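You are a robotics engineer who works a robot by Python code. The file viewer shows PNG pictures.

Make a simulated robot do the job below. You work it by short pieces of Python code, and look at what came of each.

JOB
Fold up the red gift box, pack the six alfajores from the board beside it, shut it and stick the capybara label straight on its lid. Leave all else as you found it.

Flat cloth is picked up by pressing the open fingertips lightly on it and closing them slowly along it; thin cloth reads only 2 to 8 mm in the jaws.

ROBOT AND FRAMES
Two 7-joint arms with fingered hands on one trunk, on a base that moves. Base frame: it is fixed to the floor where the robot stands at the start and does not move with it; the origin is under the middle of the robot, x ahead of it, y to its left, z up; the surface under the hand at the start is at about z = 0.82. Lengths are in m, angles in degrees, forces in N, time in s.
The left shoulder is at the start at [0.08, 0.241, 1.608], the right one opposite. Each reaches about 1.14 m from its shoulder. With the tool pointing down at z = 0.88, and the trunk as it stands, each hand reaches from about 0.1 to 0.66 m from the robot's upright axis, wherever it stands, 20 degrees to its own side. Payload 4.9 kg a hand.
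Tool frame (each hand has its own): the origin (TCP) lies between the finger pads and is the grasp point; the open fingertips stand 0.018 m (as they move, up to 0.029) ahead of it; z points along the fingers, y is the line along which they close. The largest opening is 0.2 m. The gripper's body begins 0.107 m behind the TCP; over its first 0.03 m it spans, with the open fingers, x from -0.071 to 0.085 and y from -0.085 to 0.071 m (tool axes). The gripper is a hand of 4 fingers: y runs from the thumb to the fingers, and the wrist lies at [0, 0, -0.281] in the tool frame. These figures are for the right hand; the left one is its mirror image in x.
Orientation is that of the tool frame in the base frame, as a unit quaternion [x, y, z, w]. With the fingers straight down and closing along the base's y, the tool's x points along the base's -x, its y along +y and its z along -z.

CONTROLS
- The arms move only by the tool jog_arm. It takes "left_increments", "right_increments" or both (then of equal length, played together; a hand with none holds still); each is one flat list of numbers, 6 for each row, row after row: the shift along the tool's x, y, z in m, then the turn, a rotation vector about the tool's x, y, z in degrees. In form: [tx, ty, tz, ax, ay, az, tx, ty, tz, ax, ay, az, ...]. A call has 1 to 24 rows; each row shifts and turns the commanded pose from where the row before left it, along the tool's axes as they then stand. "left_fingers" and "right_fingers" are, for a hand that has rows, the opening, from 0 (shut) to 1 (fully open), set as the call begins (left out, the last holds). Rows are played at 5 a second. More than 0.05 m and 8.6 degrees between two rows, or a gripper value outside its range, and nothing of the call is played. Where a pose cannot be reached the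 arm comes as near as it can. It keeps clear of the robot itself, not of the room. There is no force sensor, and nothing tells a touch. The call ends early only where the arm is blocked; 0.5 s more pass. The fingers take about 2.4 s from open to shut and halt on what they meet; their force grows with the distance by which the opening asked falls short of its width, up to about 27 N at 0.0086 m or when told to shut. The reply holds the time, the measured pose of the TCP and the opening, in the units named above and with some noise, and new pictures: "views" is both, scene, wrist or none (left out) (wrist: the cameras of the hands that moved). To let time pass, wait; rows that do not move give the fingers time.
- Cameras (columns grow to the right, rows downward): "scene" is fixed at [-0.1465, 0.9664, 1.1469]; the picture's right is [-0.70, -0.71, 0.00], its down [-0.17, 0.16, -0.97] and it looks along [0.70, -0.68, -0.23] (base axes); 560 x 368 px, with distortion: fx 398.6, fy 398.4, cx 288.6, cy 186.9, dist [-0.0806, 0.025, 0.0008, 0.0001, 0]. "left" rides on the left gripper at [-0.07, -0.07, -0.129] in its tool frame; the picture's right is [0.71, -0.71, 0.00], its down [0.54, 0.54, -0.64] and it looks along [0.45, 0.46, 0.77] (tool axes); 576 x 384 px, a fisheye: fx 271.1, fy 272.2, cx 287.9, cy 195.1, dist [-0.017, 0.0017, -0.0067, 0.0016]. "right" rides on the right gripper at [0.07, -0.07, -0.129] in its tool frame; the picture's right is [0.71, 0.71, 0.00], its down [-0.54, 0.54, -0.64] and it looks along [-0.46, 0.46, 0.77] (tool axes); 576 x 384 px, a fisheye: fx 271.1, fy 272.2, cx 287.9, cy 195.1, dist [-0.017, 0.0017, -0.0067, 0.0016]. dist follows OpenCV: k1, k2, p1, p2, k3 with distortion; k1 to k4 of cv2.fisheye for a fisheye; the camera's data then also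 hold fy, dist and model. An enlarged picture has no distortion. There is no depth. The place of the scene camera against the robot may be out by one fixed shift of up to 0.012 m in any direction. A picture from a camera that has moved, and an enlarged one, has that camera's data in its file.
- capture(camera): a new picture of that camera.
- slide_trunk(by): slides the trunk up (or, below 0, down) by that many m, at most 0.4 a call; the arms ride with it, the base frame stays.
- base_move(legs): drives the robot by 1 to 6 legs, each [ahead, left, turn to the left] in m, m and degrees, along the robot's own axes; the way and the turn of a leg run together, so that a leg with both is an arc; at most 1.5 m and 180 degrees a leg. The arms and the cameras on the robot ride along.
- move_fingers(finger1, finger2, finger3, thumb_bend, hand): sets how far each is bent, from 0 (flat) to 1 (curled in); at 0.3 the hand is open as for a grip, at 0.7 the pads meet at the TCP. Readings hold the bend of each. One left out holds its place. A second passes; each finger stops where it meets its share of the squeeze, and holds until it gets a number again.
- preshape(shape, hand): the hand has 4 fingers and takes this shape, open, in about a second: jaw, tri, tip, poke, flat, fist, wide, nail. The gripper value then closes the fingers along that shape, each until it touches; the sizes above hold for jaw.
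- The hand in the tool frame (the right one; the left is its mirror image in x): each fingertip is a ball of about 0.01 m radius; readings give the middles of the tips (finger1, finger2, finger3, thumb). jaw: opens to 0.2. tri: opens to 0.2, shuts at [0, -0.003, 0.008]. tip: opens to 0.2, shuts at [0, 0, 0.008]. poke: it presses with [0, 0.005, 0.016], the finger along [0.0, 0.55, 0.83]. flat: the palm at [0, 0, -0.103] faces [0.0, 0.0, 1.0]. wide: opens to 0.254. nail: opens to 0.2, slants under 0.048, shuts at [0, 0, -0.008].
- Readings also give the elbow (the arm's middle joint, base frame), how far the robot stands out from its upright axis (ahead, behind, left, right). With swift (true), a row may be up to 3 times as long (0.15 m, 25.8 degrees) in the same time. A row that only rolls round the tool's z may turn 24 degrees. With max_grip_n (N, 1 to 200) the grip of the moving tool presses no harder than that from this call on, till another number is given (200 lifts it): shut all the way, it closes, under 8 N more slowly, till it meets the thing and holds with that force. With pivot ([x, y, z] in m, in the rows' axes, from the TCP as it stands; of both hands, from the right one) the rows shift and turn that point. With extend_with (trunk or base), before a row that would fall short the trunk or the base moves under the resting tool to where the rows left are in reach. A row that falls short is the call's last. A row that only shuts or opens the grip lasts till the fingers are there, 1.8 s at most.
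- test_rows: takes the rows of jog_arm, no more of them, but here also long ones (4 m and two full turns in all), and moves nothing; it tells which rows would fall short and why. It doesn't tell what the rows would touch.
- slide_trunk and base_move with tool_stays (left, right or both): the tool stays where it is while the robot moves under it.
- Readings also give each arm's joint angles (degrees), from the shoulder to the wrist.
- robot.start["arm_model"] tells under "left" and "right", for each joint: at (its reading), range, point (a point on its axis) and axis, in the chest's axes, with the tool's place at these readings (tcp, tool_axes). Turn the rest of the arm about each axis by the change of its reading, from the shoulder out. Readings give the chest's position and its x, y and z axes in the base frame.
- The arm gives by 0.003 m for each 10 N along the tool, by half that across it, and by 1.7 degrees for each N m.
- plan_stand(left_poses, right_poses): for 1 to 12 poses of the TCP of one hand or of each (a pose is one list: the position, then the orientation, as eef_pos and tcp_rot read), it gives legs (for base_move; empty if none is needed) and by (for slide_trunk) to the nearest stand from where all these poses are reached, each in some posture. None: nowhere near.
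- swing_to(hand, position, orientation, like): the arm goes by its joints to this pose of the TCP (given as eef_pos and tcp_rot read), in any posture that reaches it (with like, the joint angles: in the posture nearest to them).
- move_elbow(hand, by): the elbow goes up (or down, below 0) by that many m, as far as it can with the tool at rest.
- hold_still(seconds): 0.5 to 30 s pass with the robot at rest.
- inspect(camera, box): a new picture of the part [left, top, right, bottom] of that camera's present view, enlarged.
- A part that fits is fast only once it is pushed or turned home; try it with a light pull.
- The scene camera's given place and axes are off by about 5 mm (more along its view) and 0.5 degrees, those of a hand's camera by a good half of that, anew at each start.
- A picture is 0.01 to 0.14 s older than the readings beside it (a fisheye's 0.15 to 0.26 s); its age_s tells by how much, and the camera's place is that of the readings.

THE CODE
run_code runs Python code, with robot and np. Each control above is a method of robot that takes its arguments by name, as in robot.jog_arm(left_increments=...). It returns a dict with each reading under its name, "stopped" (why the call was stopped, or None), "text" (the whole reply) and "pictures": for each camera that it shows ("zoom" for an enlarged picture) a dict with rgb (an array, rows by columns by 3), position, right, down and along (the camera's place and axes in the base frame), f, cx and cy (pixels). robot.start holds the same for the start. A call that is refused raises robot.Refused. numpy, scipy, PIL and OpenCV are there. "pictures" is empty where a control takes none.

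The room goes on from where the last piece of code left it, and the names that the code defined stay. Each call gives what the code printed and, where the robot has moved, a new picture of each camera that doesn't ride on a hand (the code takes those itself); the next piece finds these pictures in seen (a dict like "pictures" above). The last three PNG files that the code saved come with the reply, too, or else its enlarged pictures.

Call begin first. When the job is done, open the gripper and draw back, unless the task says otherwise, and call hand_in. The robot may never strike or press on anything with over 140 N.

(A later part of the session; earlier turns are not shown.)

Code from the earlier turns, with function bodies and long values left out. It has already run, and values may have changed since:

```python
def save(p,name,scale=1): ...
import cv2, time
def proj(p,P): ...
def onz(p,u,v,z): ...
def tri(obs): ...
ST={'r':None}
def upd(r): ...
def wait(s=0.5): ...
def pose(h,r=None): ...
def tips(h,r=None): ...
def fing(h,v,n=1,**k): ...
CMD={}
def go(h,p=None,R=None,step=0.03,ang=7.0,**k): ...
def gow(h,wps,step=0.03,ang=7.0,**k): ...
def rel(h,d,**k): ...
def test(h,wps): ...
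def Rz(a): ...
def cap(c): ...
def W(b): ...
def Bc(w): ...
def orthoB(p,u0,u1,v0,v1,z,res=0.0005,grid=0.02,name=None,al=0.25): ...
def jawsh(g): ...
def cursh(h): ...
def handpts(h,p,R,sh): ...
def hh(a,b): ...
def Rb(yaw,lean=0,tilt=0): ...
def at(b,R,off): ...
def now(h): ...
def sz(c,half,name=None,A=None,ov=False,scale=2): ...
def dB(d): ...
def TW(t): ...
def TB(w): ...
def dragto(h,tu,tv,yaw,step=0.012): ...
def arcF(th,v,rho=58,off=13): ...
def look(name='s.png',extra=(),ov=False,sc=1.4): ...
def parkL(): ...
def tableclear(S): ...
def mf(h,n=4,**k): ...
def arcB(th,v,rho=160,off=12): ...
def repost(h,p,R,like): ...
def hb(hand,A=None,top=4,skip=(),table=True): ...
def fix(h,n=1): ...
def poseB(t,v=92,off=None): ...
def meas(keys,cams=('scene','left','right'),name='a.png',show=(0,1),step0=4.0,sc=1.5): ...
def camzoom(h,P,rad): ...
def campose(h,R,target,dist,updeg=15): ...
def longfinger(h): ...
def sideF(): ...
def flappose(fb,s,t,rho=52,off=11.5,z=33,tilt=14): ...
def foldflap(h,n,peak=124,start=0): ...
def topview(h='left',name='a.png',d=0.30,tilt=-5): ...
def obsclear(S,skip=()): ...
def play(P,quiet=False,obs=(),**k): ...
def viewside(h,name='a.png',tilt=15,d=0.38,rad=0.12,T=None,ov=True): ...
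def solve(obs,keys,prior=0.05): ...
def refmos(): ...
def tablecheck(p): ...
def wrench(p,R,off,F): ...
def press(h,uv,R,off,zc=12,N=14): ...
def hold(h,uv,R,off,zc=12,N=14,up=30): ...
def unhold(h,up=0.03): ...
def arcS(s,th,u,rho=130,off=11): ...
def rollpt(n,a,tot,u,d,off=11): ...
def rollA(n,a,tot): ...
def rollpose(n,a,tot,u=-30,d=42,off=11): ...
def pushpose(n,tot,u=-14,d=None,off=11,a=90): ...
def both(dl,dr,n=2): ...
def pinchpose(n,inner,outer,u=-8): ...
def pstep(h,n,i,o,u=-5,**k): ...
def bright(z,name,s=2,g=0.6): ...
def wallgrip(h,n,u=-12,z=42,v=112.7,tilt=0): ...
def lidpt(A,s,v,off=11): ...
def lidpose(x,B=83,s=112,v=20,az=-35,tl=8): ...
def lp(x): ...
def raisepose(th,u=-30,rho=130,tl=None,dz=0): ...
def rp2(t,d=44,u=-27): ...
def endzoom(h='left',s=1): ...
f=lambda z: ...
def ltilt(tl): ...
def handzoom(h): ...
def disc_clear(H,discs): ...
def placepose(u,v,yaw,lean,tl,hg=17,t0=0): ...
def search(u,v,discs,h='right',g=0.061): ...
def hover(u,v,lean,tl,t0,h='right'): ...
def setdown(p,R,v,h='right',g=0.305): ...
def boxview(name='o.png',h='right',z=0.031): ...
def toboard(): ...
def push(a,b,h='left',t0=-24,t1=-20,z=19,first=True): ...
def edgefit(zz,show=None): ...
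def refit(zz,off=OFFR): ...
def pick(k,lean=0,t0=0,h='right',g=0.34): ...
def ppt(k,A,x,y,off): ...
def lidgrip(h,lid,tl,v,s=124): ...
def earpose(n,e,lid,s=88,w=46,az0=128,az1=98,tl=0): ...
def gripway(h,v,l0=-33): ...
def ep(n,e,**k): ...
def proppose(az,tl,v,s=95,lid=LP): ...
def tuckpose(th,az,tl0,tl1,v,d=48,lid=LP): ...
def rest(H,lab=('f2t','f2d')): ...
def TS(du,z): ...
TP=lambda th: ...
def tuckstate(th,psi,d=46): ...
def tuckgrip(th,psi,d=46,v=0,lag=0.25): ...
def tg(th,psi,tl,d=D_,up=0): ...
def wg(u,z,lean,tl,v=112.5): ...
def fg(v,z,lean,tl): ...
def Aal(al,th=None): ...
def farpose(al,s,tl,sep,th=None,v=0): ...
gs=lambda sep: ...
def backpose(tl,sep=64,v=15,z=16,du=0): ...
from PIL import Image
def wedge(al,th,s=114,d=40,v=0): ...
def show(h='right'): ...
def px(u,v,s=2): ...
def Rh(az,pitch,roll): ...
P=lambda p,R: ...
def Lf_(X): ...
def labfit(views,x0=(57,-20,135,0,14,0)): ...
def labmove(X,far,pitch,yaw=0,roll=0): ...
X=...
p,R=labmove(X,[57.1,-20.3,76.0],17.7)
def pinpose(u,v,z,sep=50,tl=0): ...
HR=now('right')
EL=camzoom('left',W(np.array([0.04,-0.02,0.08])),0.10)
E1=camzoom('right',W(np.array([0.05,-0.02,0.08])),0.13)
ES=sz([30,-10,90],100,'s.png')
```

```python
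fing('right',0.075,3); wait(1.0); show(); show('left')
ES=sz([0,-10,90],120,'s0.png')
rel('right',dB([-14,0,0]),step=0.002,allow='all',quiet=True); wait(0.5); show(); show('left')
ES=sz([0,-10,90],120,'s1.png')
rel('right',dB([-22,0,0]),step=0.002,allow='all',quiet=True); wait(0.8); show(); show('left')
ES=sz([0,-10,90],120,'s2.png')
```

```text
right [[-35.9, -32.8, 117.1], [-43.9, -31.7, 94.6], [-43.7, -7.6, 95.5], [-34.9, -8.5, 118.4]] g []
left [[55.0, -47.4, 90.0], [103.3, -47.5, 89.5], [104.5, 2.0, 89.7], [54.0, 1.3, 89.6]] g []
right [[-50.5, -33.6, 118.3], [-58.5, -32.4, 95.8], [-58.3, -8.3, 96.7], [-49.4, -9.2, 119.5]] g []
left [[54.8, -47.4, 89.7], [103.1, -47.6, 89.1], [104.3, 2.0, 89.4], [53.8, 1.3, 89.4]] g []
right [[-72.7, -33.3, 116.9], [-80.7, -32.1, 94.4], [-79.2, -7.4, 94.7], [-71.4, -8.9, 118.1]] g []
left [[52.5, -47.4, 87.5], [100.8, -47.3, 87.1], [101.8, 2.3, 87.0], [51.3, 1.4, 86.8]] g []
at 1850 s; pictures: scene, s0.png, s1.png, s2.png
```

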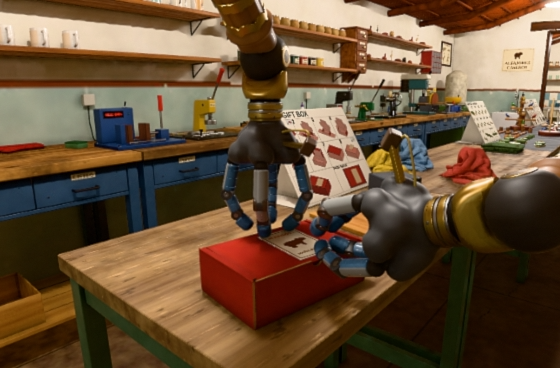

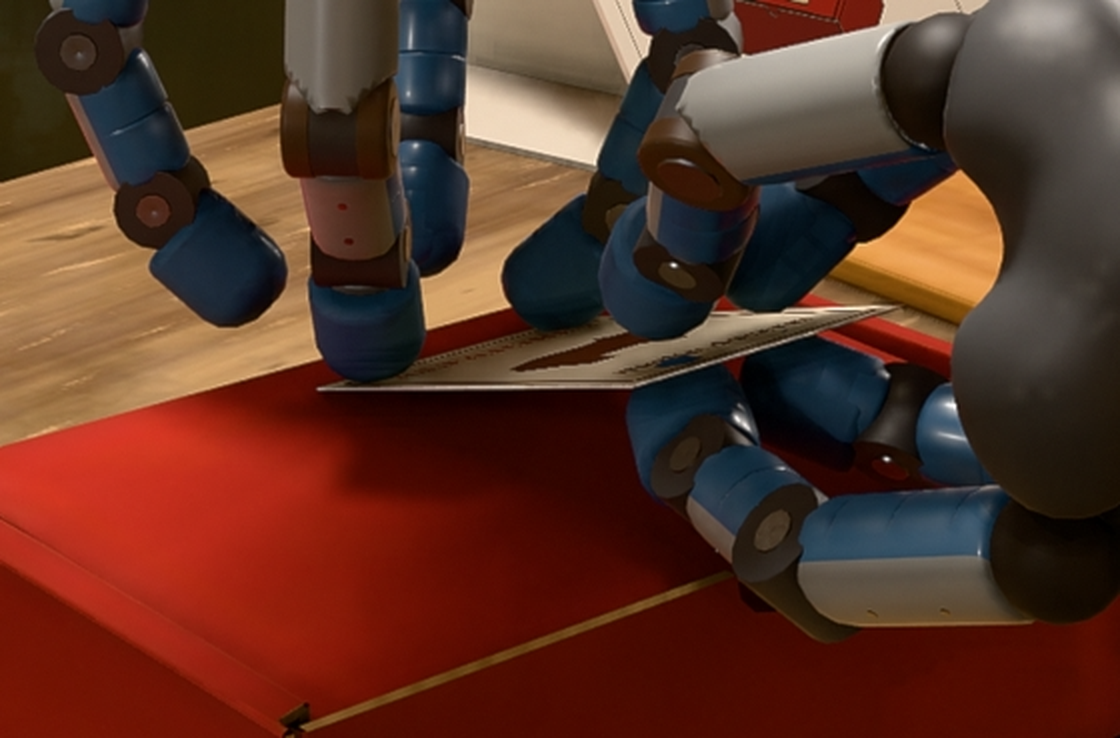

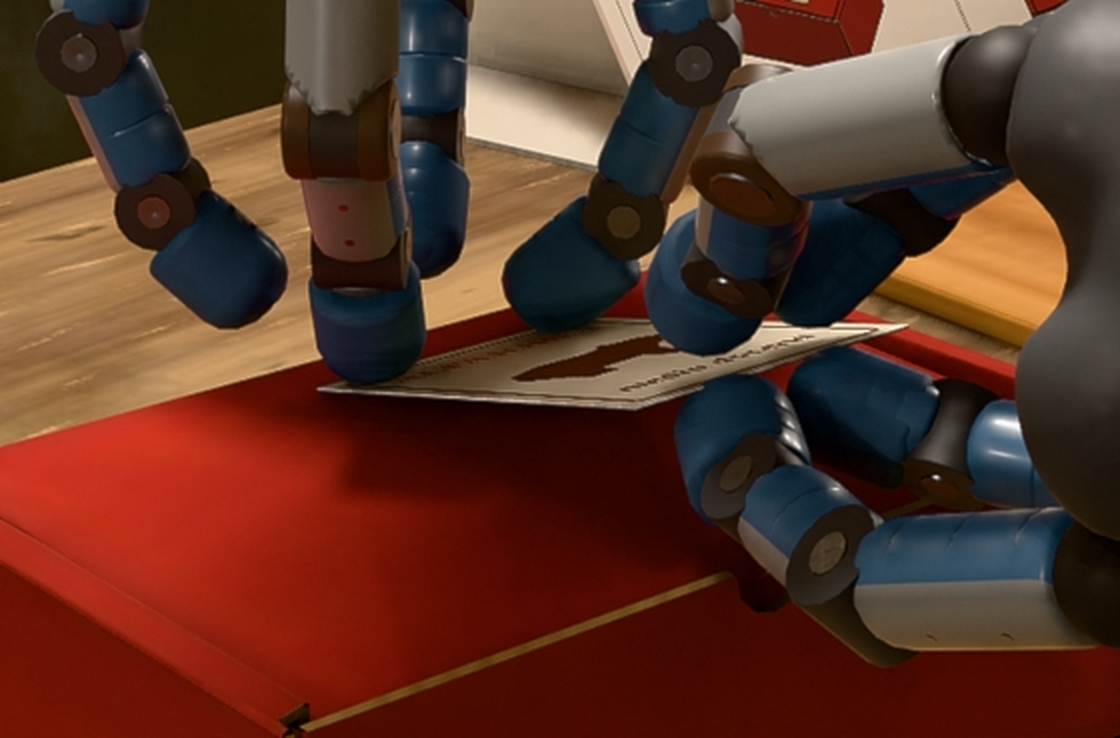

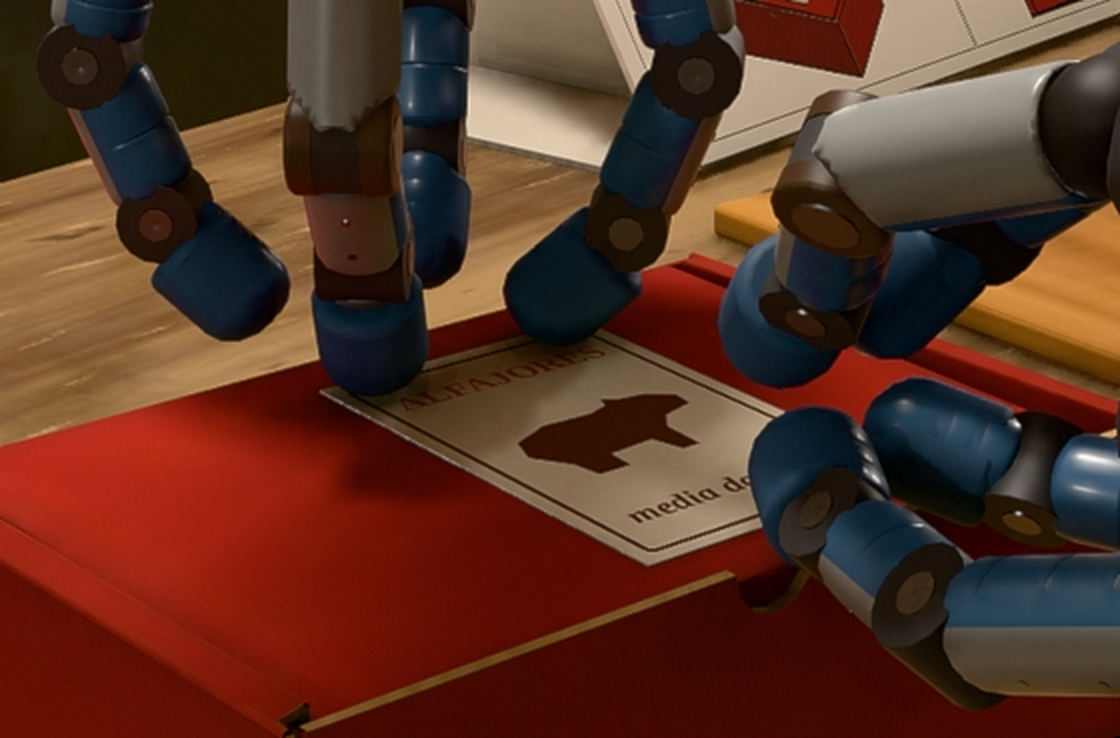

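```python
rel('right',dB([-20,0,25]),step=0.01,allow='all',quiet=True)
gow('right',[(np.array([0.21,0.42,1.0]),Rh(-8,20,135)),(np.array([0.24,0.22,1.04]),Rh(-12,25,135))],step=0.02,quiet=True)
go('left',*pinpose(51.5,-22.5,100),step=0.003,allow='all',quiet=True)
RLv=Rb(-45,180,18); go('left',at([40,0,200],RLv,[0,0,0.008]),RLv,left_fingers=1.0,quiet=True); wait(1.5)
EL=camzoom('left',W(np.array([0.0,-0.0,0.075])),0.15); save(EL,'el.png',2)
im=orthoB(EL,-0.10,0.10,-0.14,0.14,0.0745,res=0.00025,grid=0.01,al=0.12); Image.fromarray(im).save('o.png')
ES=sz([0,0,60],170,'s.png')
```

```text
Traceback (most recent call last):
  File "code7", line 46, in gow
    return play({h:path_rows(*CMD[h],wps,step,ang)},**k)
  File "code73", line 23, in play
    return _play3(P,quiet,**k)
  File "code52", line 13, in play
    return _play2(P,quiet,**k)
  File "code51", line 12, in play
    if 'fall short' in t: raise RuntimeError('not moved: '+t[:420])
                          ^^^^^^^^^^^^^^^^^^^^^^^^^^^^^^^^^^^^^^^^^
RuntimeError: not moved: right hand would fall short: row 13, 14, 15, 16, 17, 18 (row 13: joint 3 at its end (1 is at the shoulder); short by 0.005 m and 0.0 degrees; another posture of the arm reaches the last pose; with extend_with the robot looks for a place from which the rows are in reach)
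right fingertips at the last pose, as now bent (base frame): [[0.247, 0.204, 1.047], [0.237, 0.206, 1.025], [0.243, 0.23, 1.026], [0.252, 0.228, 1.04
at 1851 s; pictures: scene
```

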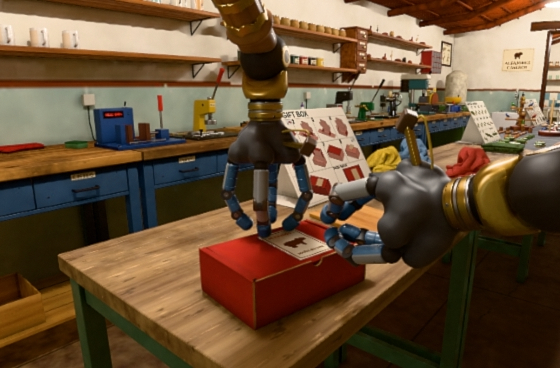

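```python
wp=[(np.array([0.235,0.42,0.985]),Rh(-8,18,135)),(np.array([0.30,0.25,1.0]),Rh(-10,18,135)),(np.array([0.32,0.12,1.0]),Rh(-20,14,135))]
print(test('right',wp)[:200])
gow('right',wp,step=0.02,quiet=True)
go('left',*pinpose(51.5,-22.5,100),step=0.003,allow='all',quiet=True)
RLv=Rb(-45,180,18); go('left',at([40,0,200],RLv,[0,0,0.008]),RLv,left_fingers=1.0,quiet=True); wait(1.5)
EL=camzoom('left',W(np.array([0.0,-0.0,0.075])),0.15); save(EL,'el.png',2)
im=orthoB(EL,-0.10,0.10,-0.14,0.14,0.0745,res=0.00025,grid=0.01,al=0.12); Image.fromarray(im).save('o.png')
ES=sz([0,0,60],170,'s.png')
```

```text
every row is in reach
right fingertips at the last pose, as now bent (base frame): [[0.324, 0.103, 1.009], [0.319, 0.105, 0.986], [0.328, 0.128, 0.987], [0.332, 0.127, 1.01]]
at 1862 s; pictures: scene, el.png, o.png, s.png
```

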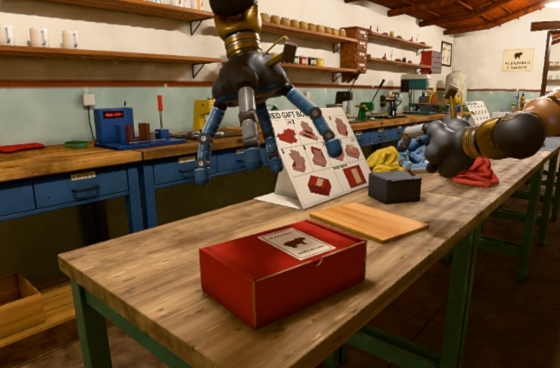

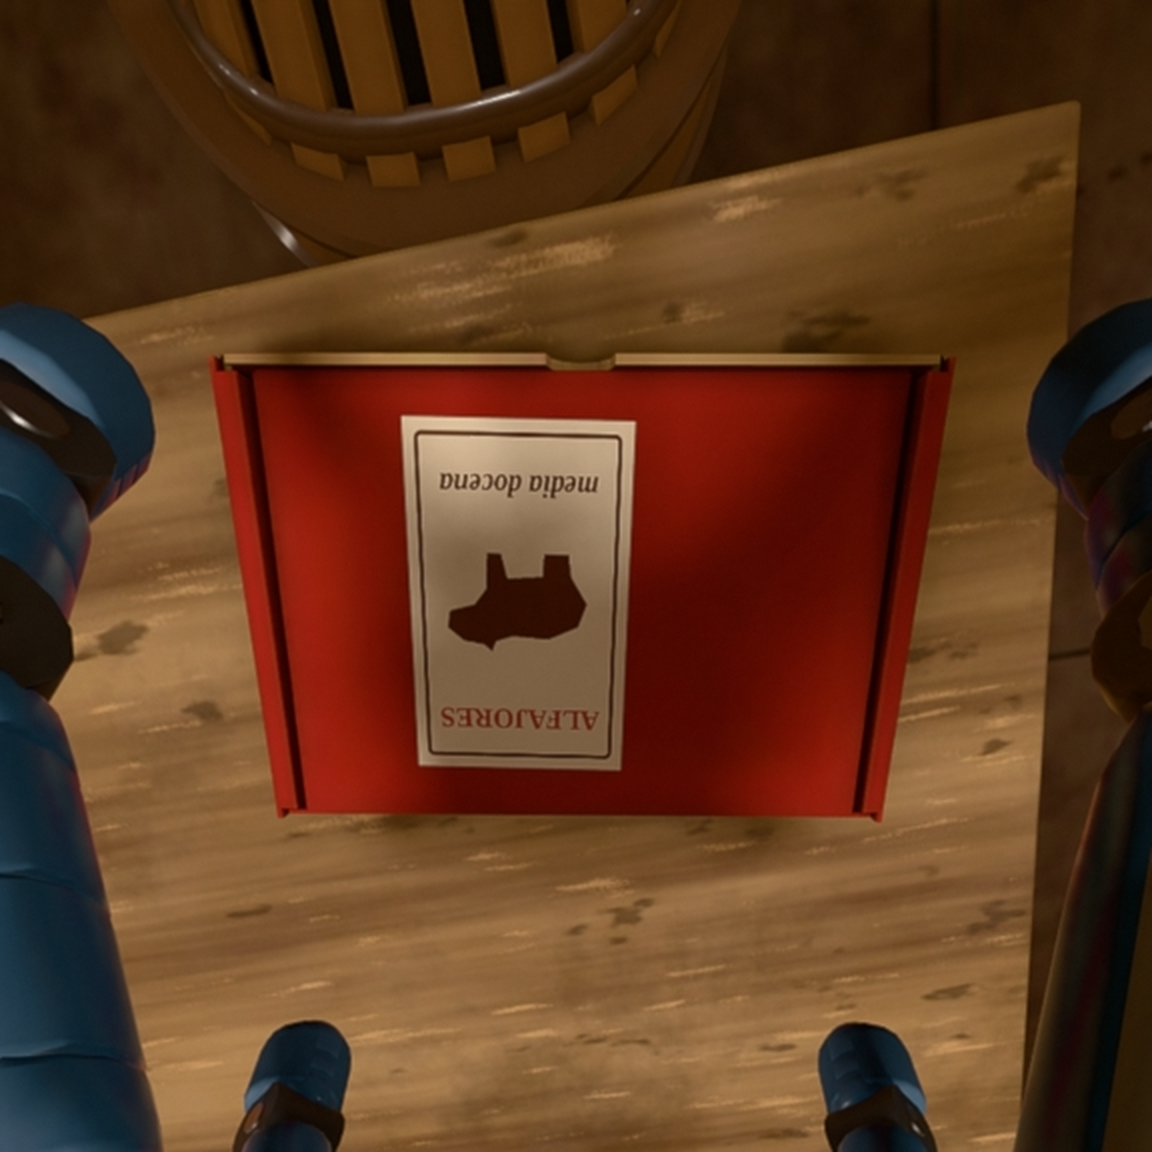

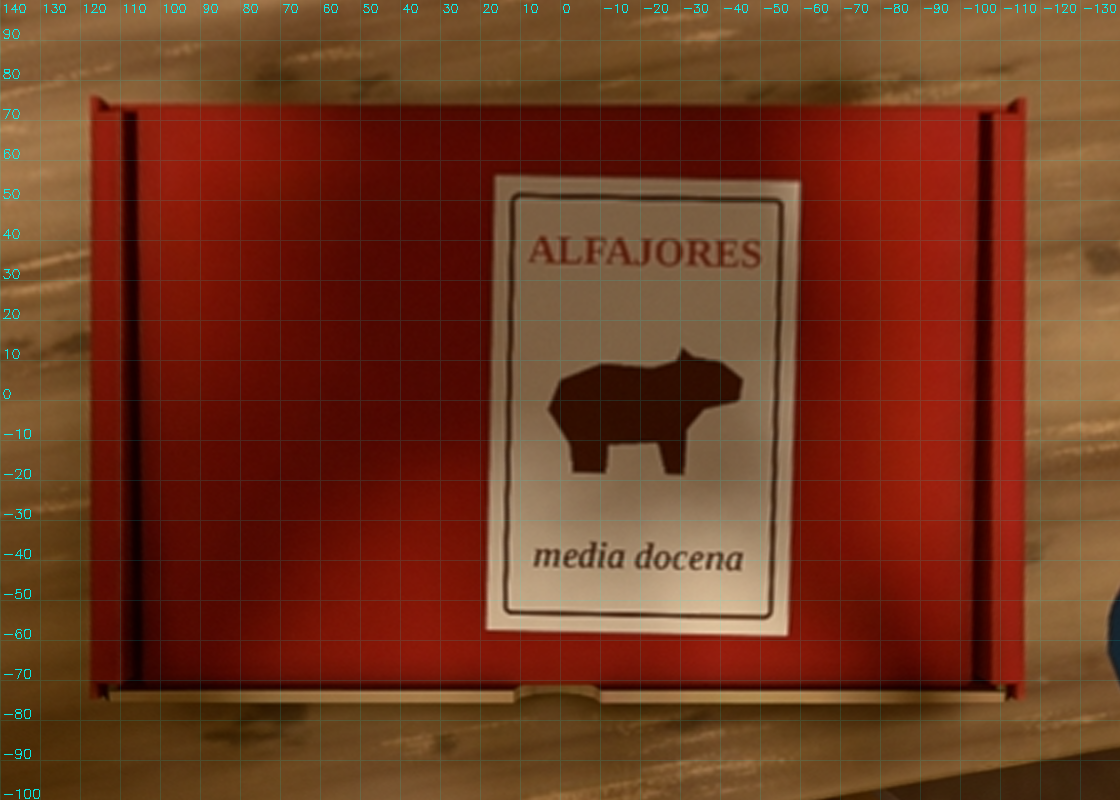

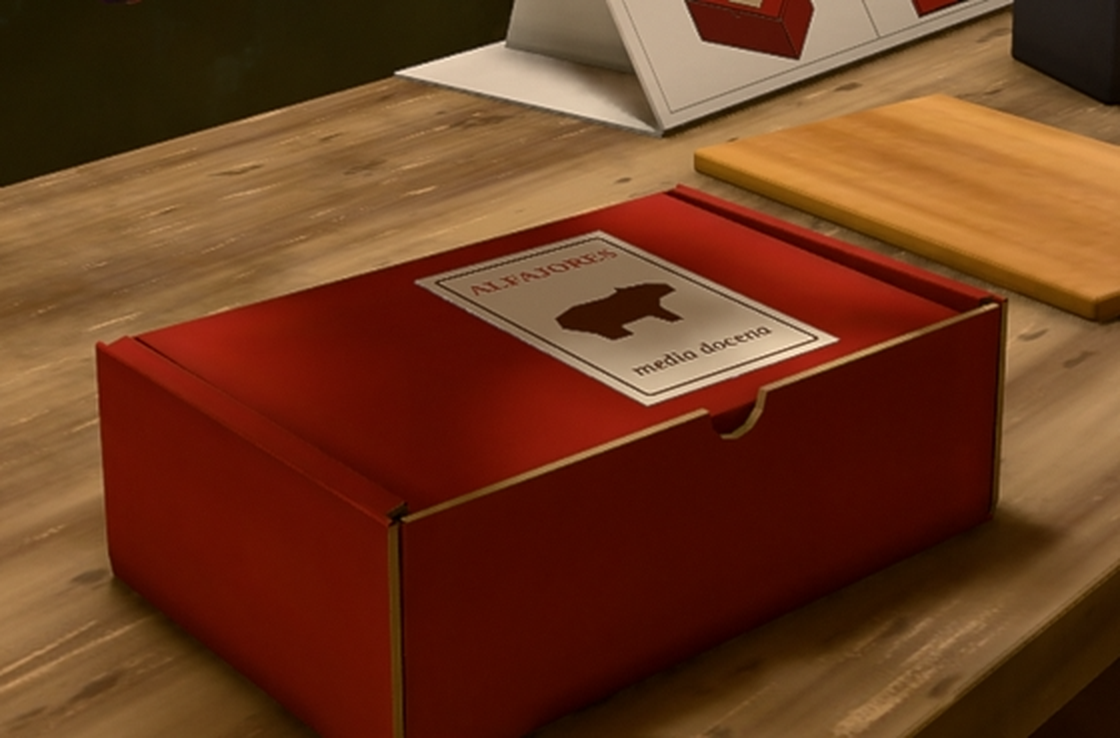

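```python
fing('left',gs(48),2); wait(1.0)
RL=Rb(-45)
def presspose(u,v,z): return at([u,v,z],RL,[0,0,0.008]),RL
zc=lambda u:86.3+0.022*u
go('left',*presspose(0,-21,110),step=0.02,quiet=True)
for u in (0,22,-24):
    go('left',*presspose(u-1.5,-21,zc(u)+7),step=0.01,allow='all',quiet=True); wait(0.5); z0=Bc(tips('left'))[:,2].mean()*1000-(zc(u)+7)
    go('left',*presspose(u-1.5,-21,zc(u)-3),step=0.002,allow='all',quiet=True); wait(1.5)
    print(u,'free err %.1f'%z0,'lag %.1f'%(Bc(tips('left'))[:,2].mean()*1000-(zc(u)-3)),np.round(Bc(tips('left'))*1000,1).tolist())
    if u==-24: ES=sz([0,0,60],170,'s.png')
    go('left',*presspose(u-1.5,-21,zc(u)+8),step=0.004,allow='all',quiet=True)
go('left',*presspose(0,-21,140),step=0.02,allow='all',quiet=True); wait(0.5)
ES=sz([0,0,60],170,'s2.png')
```

```text
0 free err -2.0 lag 2.8 [[-24.6, -43.5, 86.2], [22.7, -43.3, 86.4], [22.6, 4.3, 85.9], [-25.2, 4.5, 85.8]]
22 free err 0.0 lag 2.5 [[-2.2, -44.4, 86.4], [45.3, -43.1, 86.7], [45.5, 2.5, 85.9], [-2.8, 3.6, 86.0]]
-24 free err -0.3 lag 2.9 [[-46.7, -44.7, 85.8], [0.9, -44.0, 85.9], [0.5, 3.3, 85.4], [-47.4, 3.3, 85.6]]
at 1886 s; pictures: scene, s.png, s2.png
```

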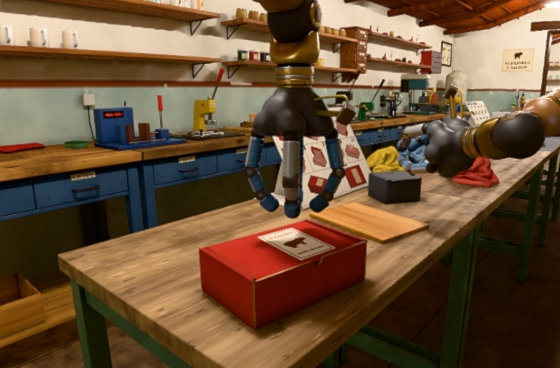

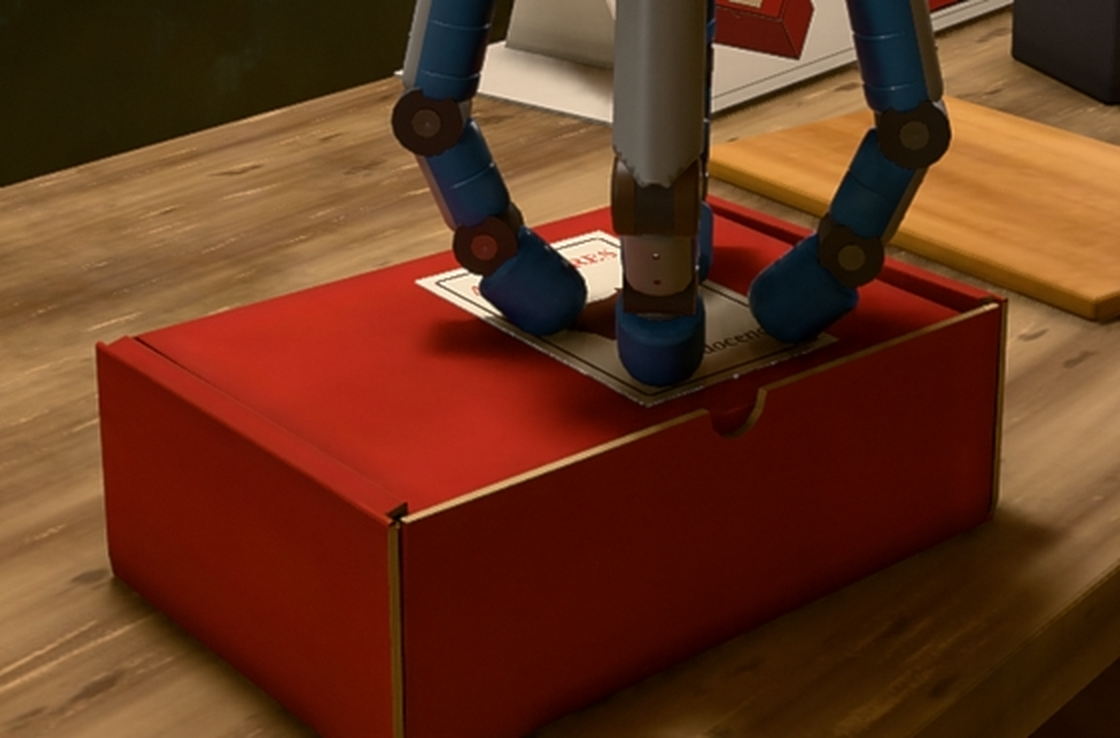

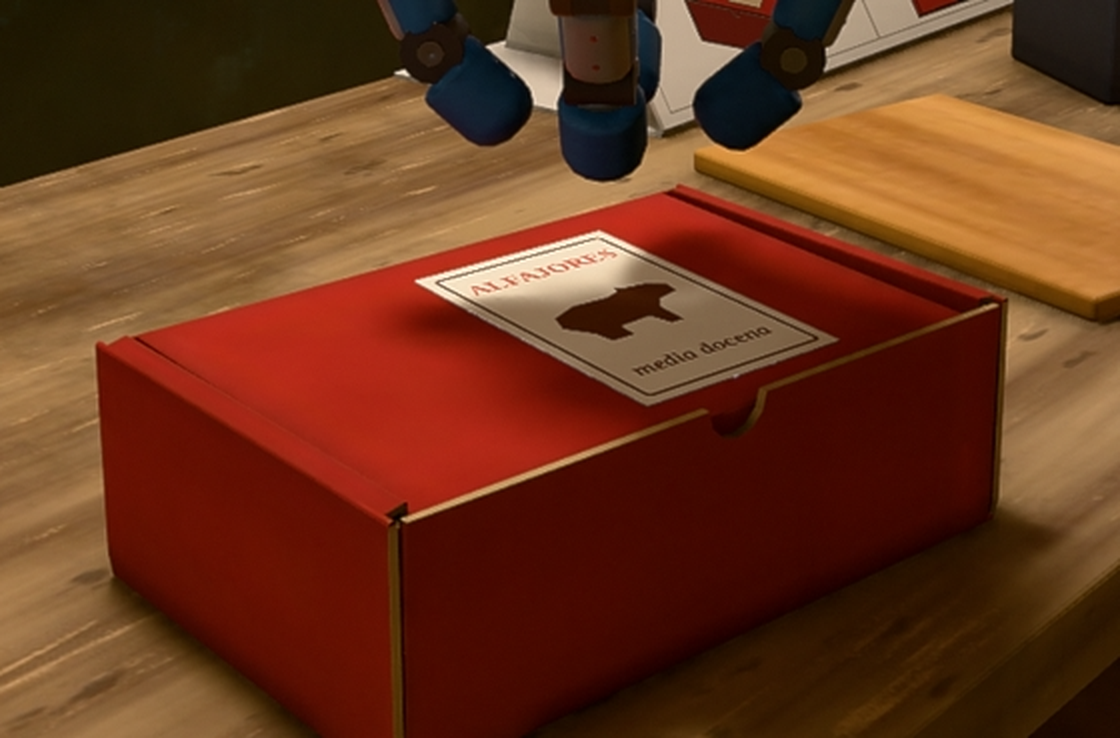

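```python
upd(robot.preshape(shape='poke',hand='left')); wait(0.7)
print(ST['r']['left_fingertips'])
T=np.array(ST['r']['left_fingertips']); it=int(T[:,2].argmax()); off=T[it].copy(); print(it,off)
def pk(u,v,z): return at([u,v,z],RL,off),RL
zc=lambda u:86.3+0.01*u
print(hb(handpts('left',*pk(0,-21,83),cursh('left'))))
pts=[(u,v) for u in (0,24,47,-24,-47) for v in (-21,6,-48)]
go('left',*pk(0,-21,100),step=0.02,quiet=True); wait(0.5); e=Bc(tips('left')[it])*1000-[0,-21,100]; print(e)
for u,v in pts:
    c=np.array([u-1.5,v+0.02*-u,0])-e*[1,1,0]
    go('left',*pk(c[0],c[1],zc(u)+7),step=0.02,allow='all',quiet=True,chk=False)
    go('left',*pk(c[0],c[1],zc(u)-2.8),step=0.003,allow='all',quiet=True,chk=False); wait(1.0)
    t=Bc(tips('left')[it])*1000; print(u,v,np.round(t,1),'tcp lag %.1f'%((pose('left')[0]-CMD['left'][0])[2]*1000))
    go('left',*pk(c[0],c[1],zc(u)+8),step=0.006,allow='all',quiet=True,chk=False)
go('left',*pk(0,-21,150),step=0.02,allow='all',quiet=True); wait(0.5)
ES=sz([0,0,60],170,'s2.png')
```

```text
[[-0.0342, -0.0001, -0.0377], [-0.0003, 0.0343, -0.0382], [0.0338, -0.001, -0.0391], [-0.0007, -0.0005, 0.0081]]
3 [-0.0007 -0.0005  0.0081]
[(0, 'lid', 'f4t'), (44, 'F', 'f1d'), (45, 'B', 'f2d'), (46, 'T', 'f1d')]
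[ 1.4954 -0.3908 -1.    ]
0 -21 [ -2.2 -19.3  85.6] tcp lag 2.1
0 6 [-1.   7.4 84.8] tcp lag 1.6
0 -48 [ -2.  -47.6  84.8] tcp lag 0.4
24 -21 [ 24.1 -19.3  87.8] tcp lag 3.7
24 6 [23.4  6.6 86.4] tcp lag 2.0
24 -48 [ 24.9 -46.3  86.4] tcp lag 2.6
47 -21 [ 45.  -20.3  87.8] tcp lag 2.5
47 6 [46.4  4.8 87.2] tcp lag 2.1
47 -48 [ 45.2 -46.8  87.1] tcp lag 2.5
-24 -21 [-23.  -20.2  84.2] tcp lag 0.7
-24 6 [-24.5   8.6  83.9] tcp lag 0.5
-24 -48 [-25.2 -46.   83.1] tcp lag -0.2
-47 -21 [-47.9 -18.9  83.4] tcp lag 0.4
-47 6 [-48.2   6.5  82.9] tcp lag -0.4
-47 -48 [-47.8 -44.8  84. ] tcp lag 0.9
at 1950 s; pictures: scene, s2.png
```

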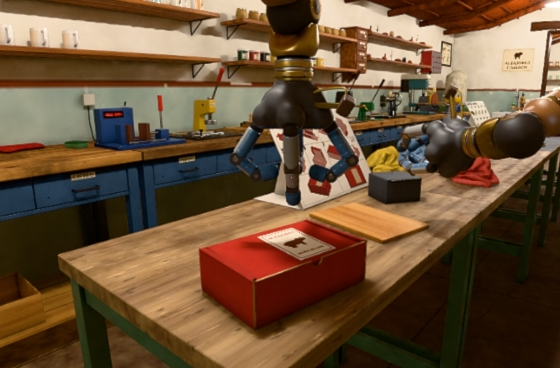

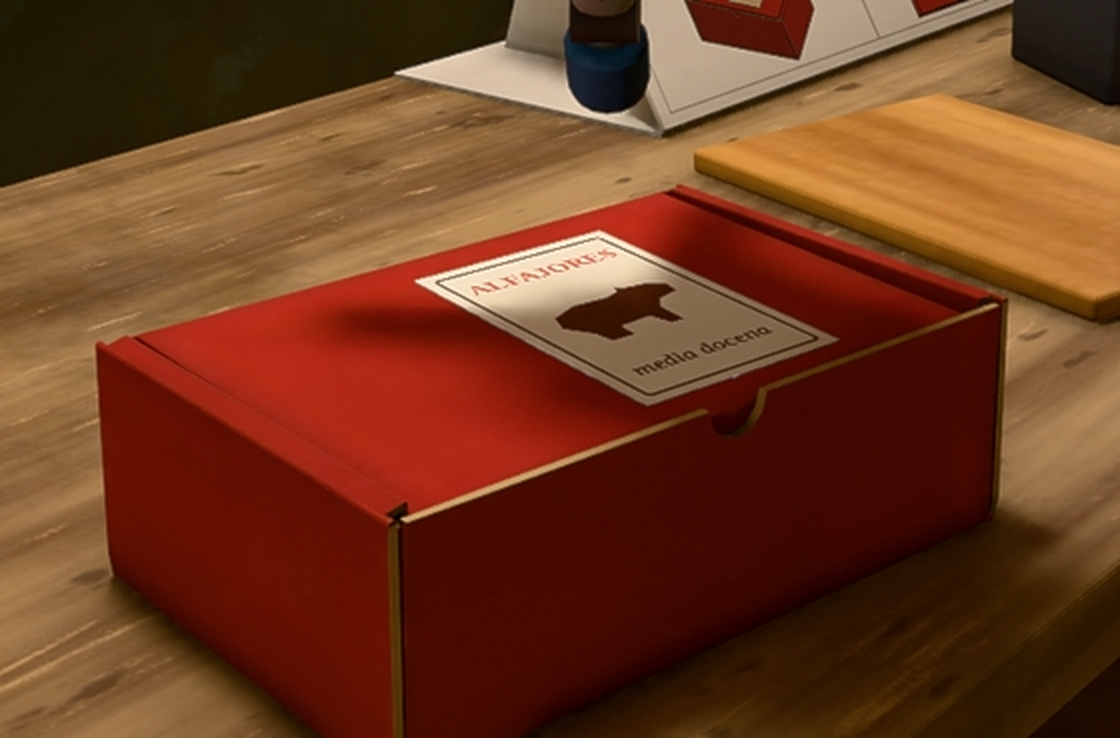

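```python
go('left',*pk(-24,-21,100),step=0.02,quiet=True)
for u,v,z in [(0,-48,82.3),(-24,-21,81.3),(-24,6,81.3),(-24,-48,81.0),(-47,-21,80.4),(-47,6,80.2),(-47,-48,80.4)]:
    c=np.array([u-1.5,v+0.02*-u-0.5,0])-e*[1,1,0]
    go('left',*pk(c[0],c[1],92),step=0.02,allow='all',quiet=True,chk=False)
    go('left',*pk(c[0],c[1],z),step=0.003,allow='all',quiet=True,chk=False); wait(1.0)
    t=Bc(tips('left')[it])*1000; print(u,v,np.round(t,1),'tcp lag %.1f'%((pose('left')[0]-CMD['left'][0])[2]*1000))
    go('left',*pk(c[0],c[1],93),step=0.006,allow='all',quiet=True,chk=False)
go('left',*pk(0,-21,170),step=0.02,allow='all',quiet=True)
upd(robot.preshape(shape='jaw',hand='left'))
go('left',at([40,0,200],RLv,[0,0,0.008]),RLv,quiet=True); wait(1.5)
EL=camzoom('left',W(np.array([0.0,-0.0,0.075])),0.15)
im=orthoB(EL,-0.10,0.10,-0.14,0.14,0.0745,res=0.00025,grid=0); Image.fromarray(im).save('o.png')
ES=sz([0,0,60],170,'s.png')
```

```text
0 -48 [  0.3 -47.6  84.3] tcp lag 2.7
-24 -21 [-24.5 -20.1  84.8] tcp lag 3.4
-24 6 [-24.2   6.6  85.1] tcp lag 3.7
-24 -48 [-26.1 -46.   83.9] tcp lag 2.6
-47 -21 [-47.8 -19.3  82.6] tcp lag 2.8
-47 6 [-48.9   7.3  83.3] tcp lag 3.2
-47 -48 [-47.5 -45.5  83.8] tcp lag 1.9
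at 1984 s; pictures: scene, o.png, s.png
```

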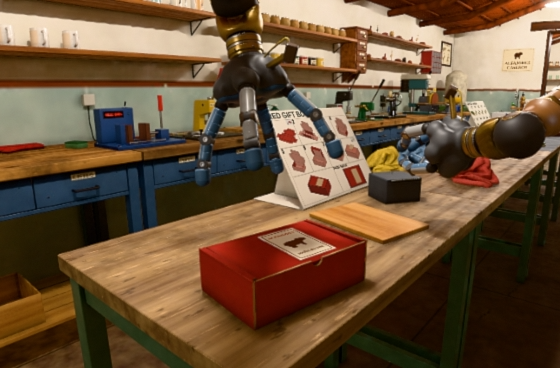

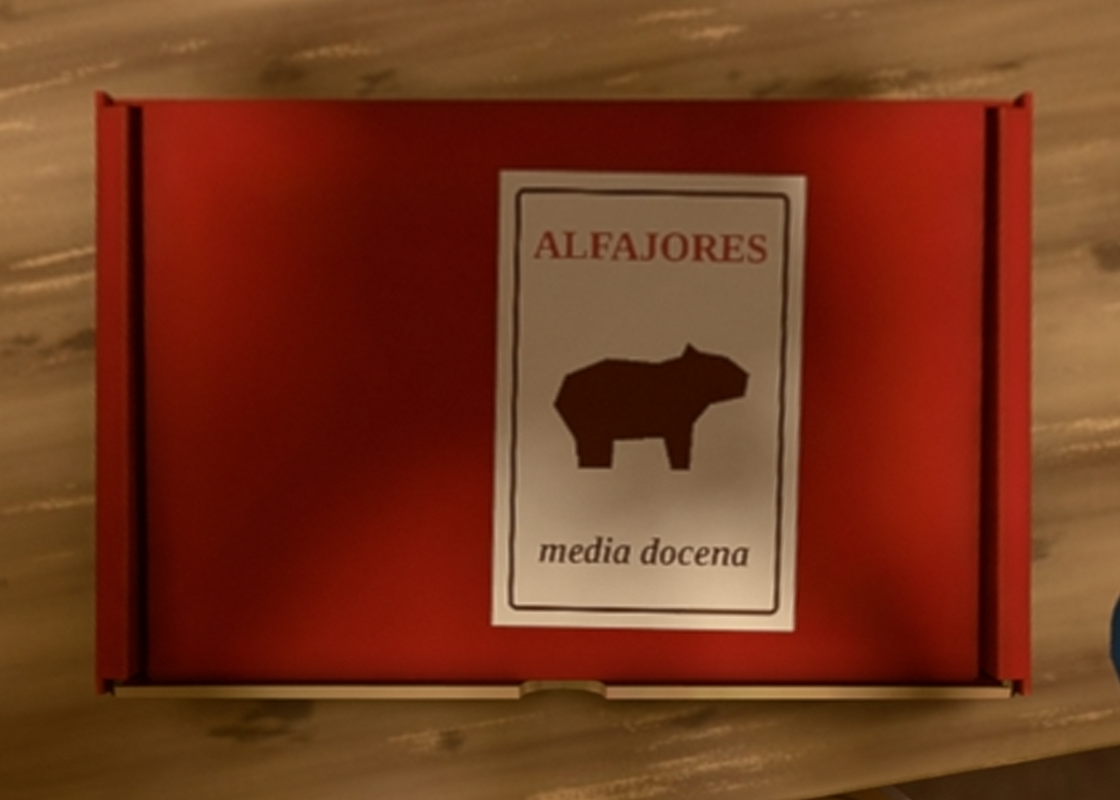

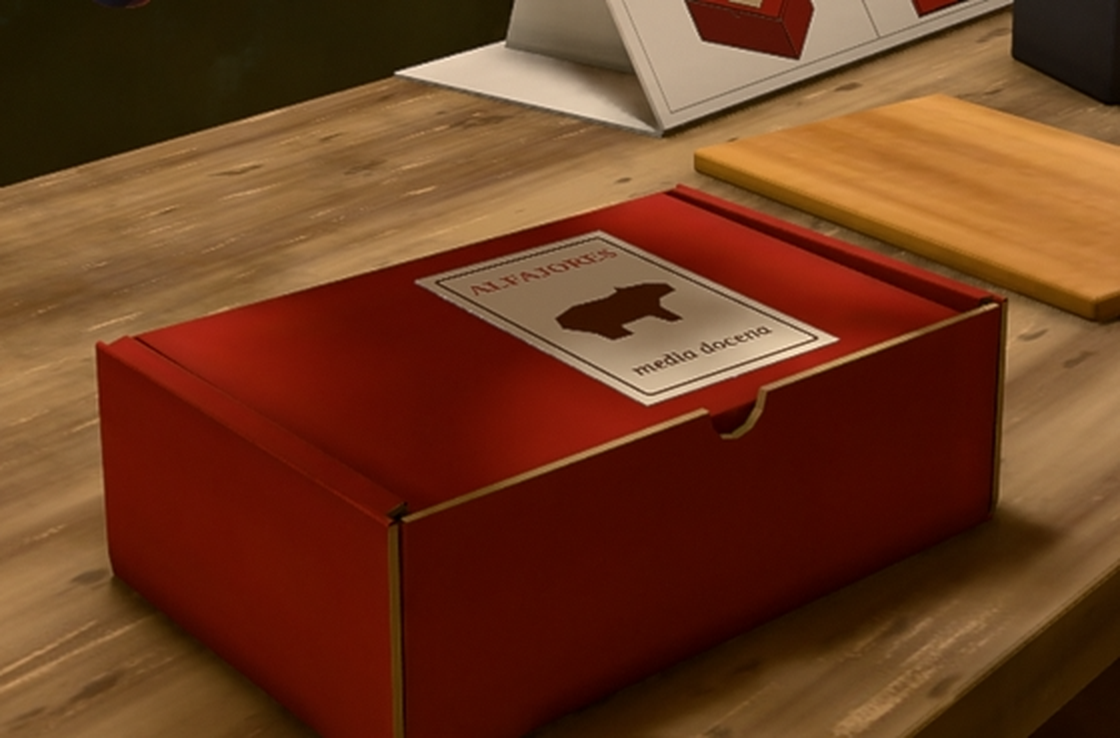

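```python
def labang(im):
    g=im.astype(float); m=((g[...,1]/(g[...,0]+1)>0.55)&(g[...,2]/(g[...,0]+1)>0.35)).astype(np.uint8); m[:130]=0;m[660:]=0;m[:,:400]=0;m[:,900:]=0
    c=max(cv2.findContours(m,cv2.RETR_EXTERNAL,cv2.CHAIN_APPROX_NONE)[0],key=cv2.contourArea)[:,0].astype(float)
    x0,y0=c.min(0);x1,y1=c.max(0); out=[]
    for sel,ax in ((c[:,1]<y0+15,0),(c[:,1]>y1-15,0)):
        q=c[sel&(c[:,0]>x0+30)&(c[:,0]<x1-30)]; out.append(-np.degrees(np.arctan(np.polyfit(q[:,0],q[:,1],1)[0])))
    for sel in (c[:,0]<x0+25,c[:,0]>x1-25):
        q=c[sel&(c[:,1]>y0+30)&(c[:,1]<y1-30)]; out.append(np.degrees(np.arctan(np.polyfit(q[:,1],q[:,0],1)[0])))
    red=(g[...,1]/(g[...,0]+1)<0.4); xs=np.arange(170,960); ys=np.array([np.argmax(red[60:,x]) for x in xs]); b=-np.degrees(np.arctan(np.polyfit(xs,ys,1)[0]))
    print('label edges',np.round(out,2),'mean %.2f'%np.mean(out),'box back edge %.2f'%b,'rel %.2f'%(np.mean(out)-b))
labang(im)
fing('left',gs(50),2); wait(1.0)
Rt=Rb(-45,0,2); pp=lambda z,R:(at([-1.5,-21,z],R,[0,0,0.008]),R)
go('left',*pp(100,Rt),step=0.02,quiet=True); go('left',*pp(84.6,Rt),step=0.003,allow='all',quiet=True); wait(0.8); show('left')
Rt2=Rz(2.3)*Rt; go('left',*pp(84.6,Rt2),ang=0.4,allow='all',quiet=True); wait(0.8); show('left')
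go('left',*pp(100,Rt2),step=0.004,allow='all',quiet=True)
go('left',at([40,0,200],RLv,[0,0,0.008]),RLv,left_fingers=1.0,quiet=True); wait(1.5)
EL=camzoom('left',W(np.array([0.0,-0.0,0.075])),0.15)
im=orthoB(EL,-0.10,0.10,-0.14,0.14,0.0745,res=0.00025,grid=0); Image.fromarray(im).save('o.png'); labang(im)
```

```text
label edges [-1.16 -1.1  -1.17 -1.5 ] mean -1.23 box back edge -0.06 rel -1.17
left [[-25.7, -43.9, 85.3], [23.4, -43.9, 85.6], [23.5, 5.7, 86.3], [-25.3, 5.4, 85.0]] g []
left [[-24.2, -45.5, 84.7], [24.8, -43.9, 85.2], [23.3, 5.6, 86.1], [-25.5, 3.8, 84.6]] g []
label edges [-1.17 -1.12 -1.16 -1.53] mean -1.24 box back edge -0.11 rel -1.13
at 1998 s; pictures: scene, o.png
```

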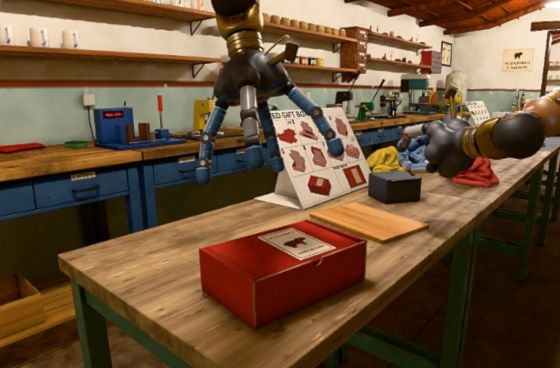

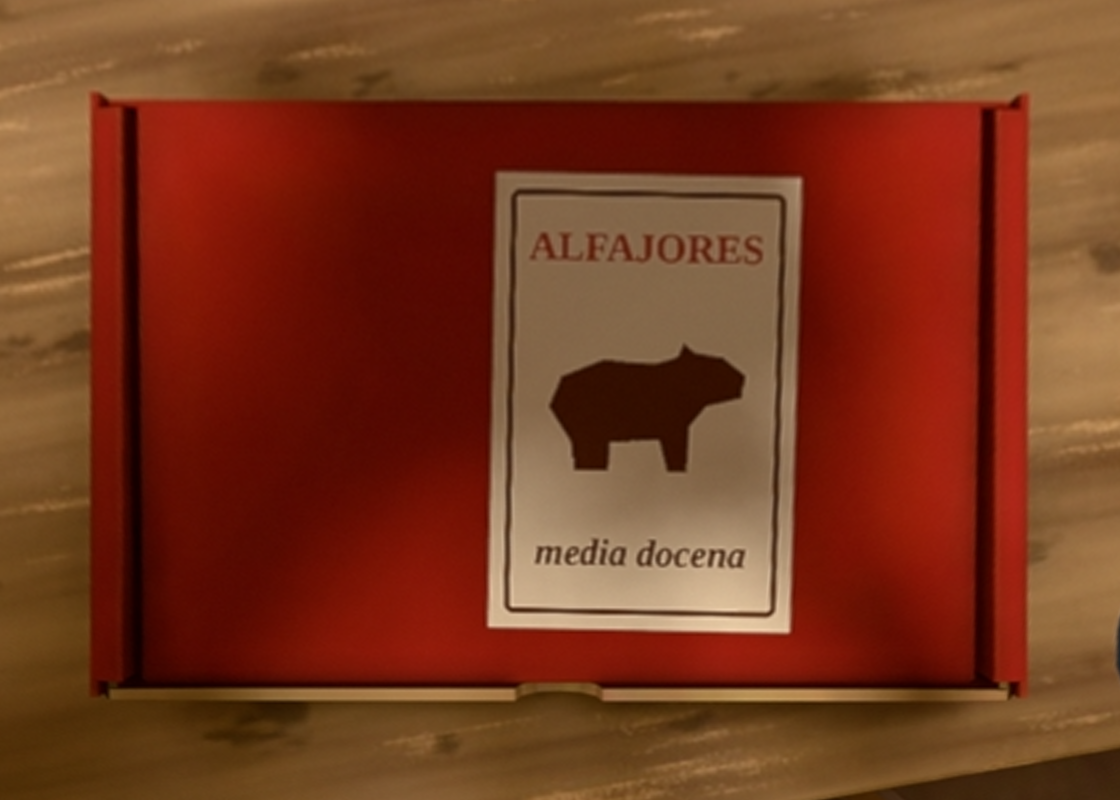

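```python
go('left',np.array([0.25,0.72,1.14]),Rb(-45,0,0),quiet=True)
wp=[(np.array([0.30,0.08,1.08]),Rh(-20,35,135))]
print(test('right',wp)[:120]); gow('right',wp,step=0.02,quiet=True)
fing('right',1.0,3,max_grip_n=200); wait(10)
print(pose('left')[0],pose('right')[0],ST['r']['left_finger_gap'],ST['r']['right_finger_gap'])
s0=robot.start['pictures']['scene']['rgb']; s1=cap('scene')['rgb']
Image.fromarray(np.vstack([s0[90:340],s1[90:340]])).resize((1120,1000),Image.BICUBIC).save('cmp.png')
ES=sz([0,0,50],170,'s.png')
```

```text
every row is in reach
right fingertips at the last pose, as now bent (base frame): [[0.306, 0.062, 1.085], [0.293, 0.067
[0.25   0.7227 1.139 ] [0.2976 0.0787 1.0803] 0.1995 0.1996
at 2015 s; pictures: scene, cmp.png, s.png
```

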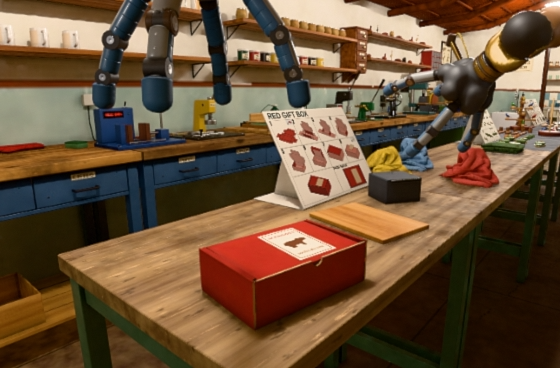

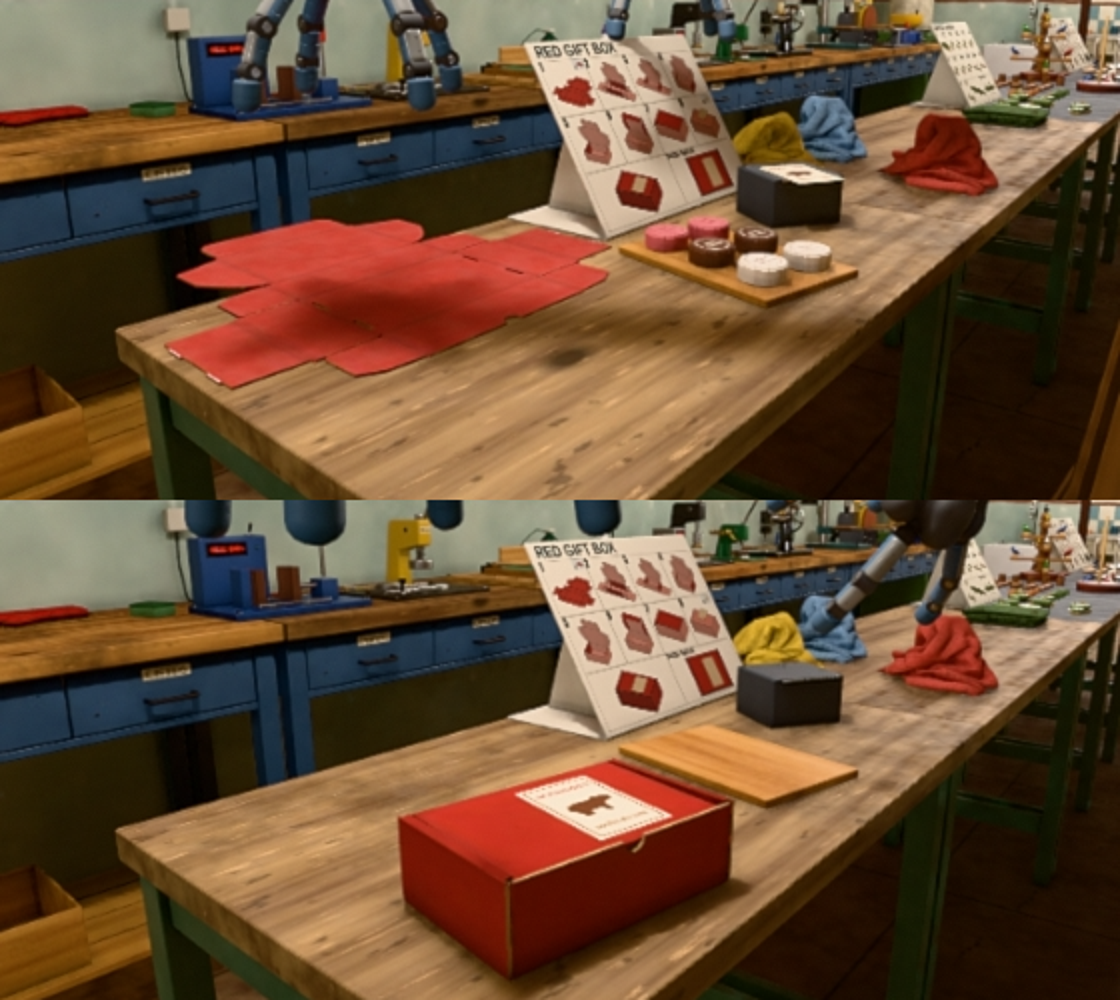

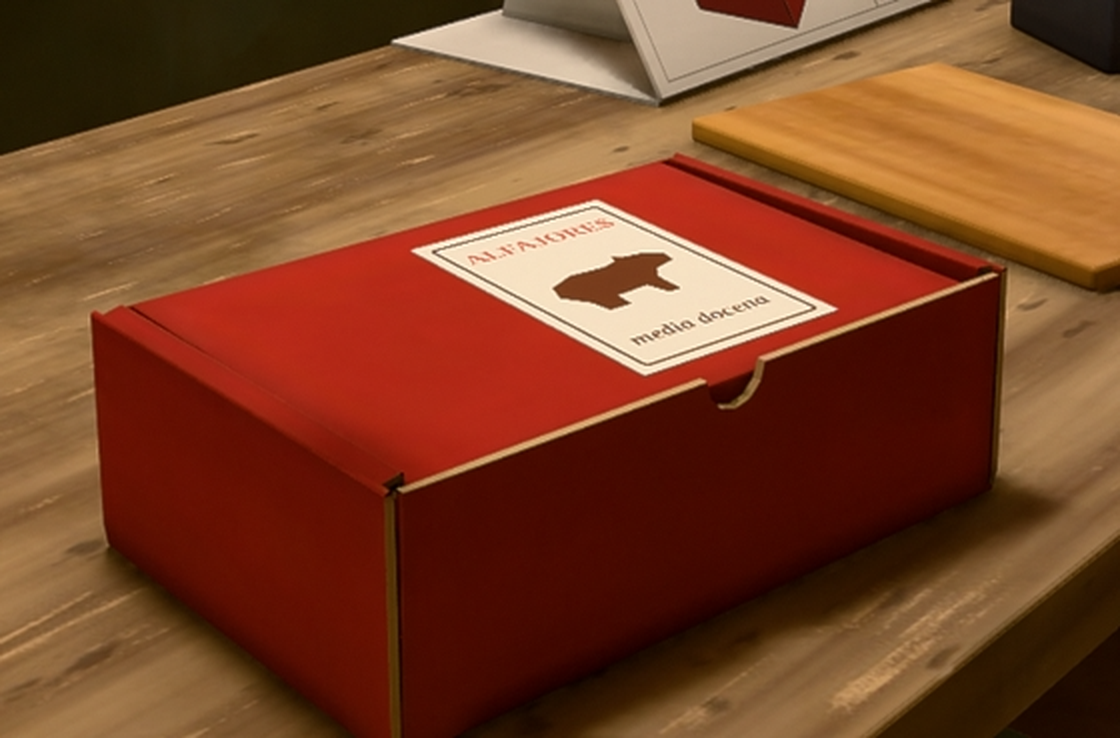

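Request:
hand_in()

```text
Handed in.
```

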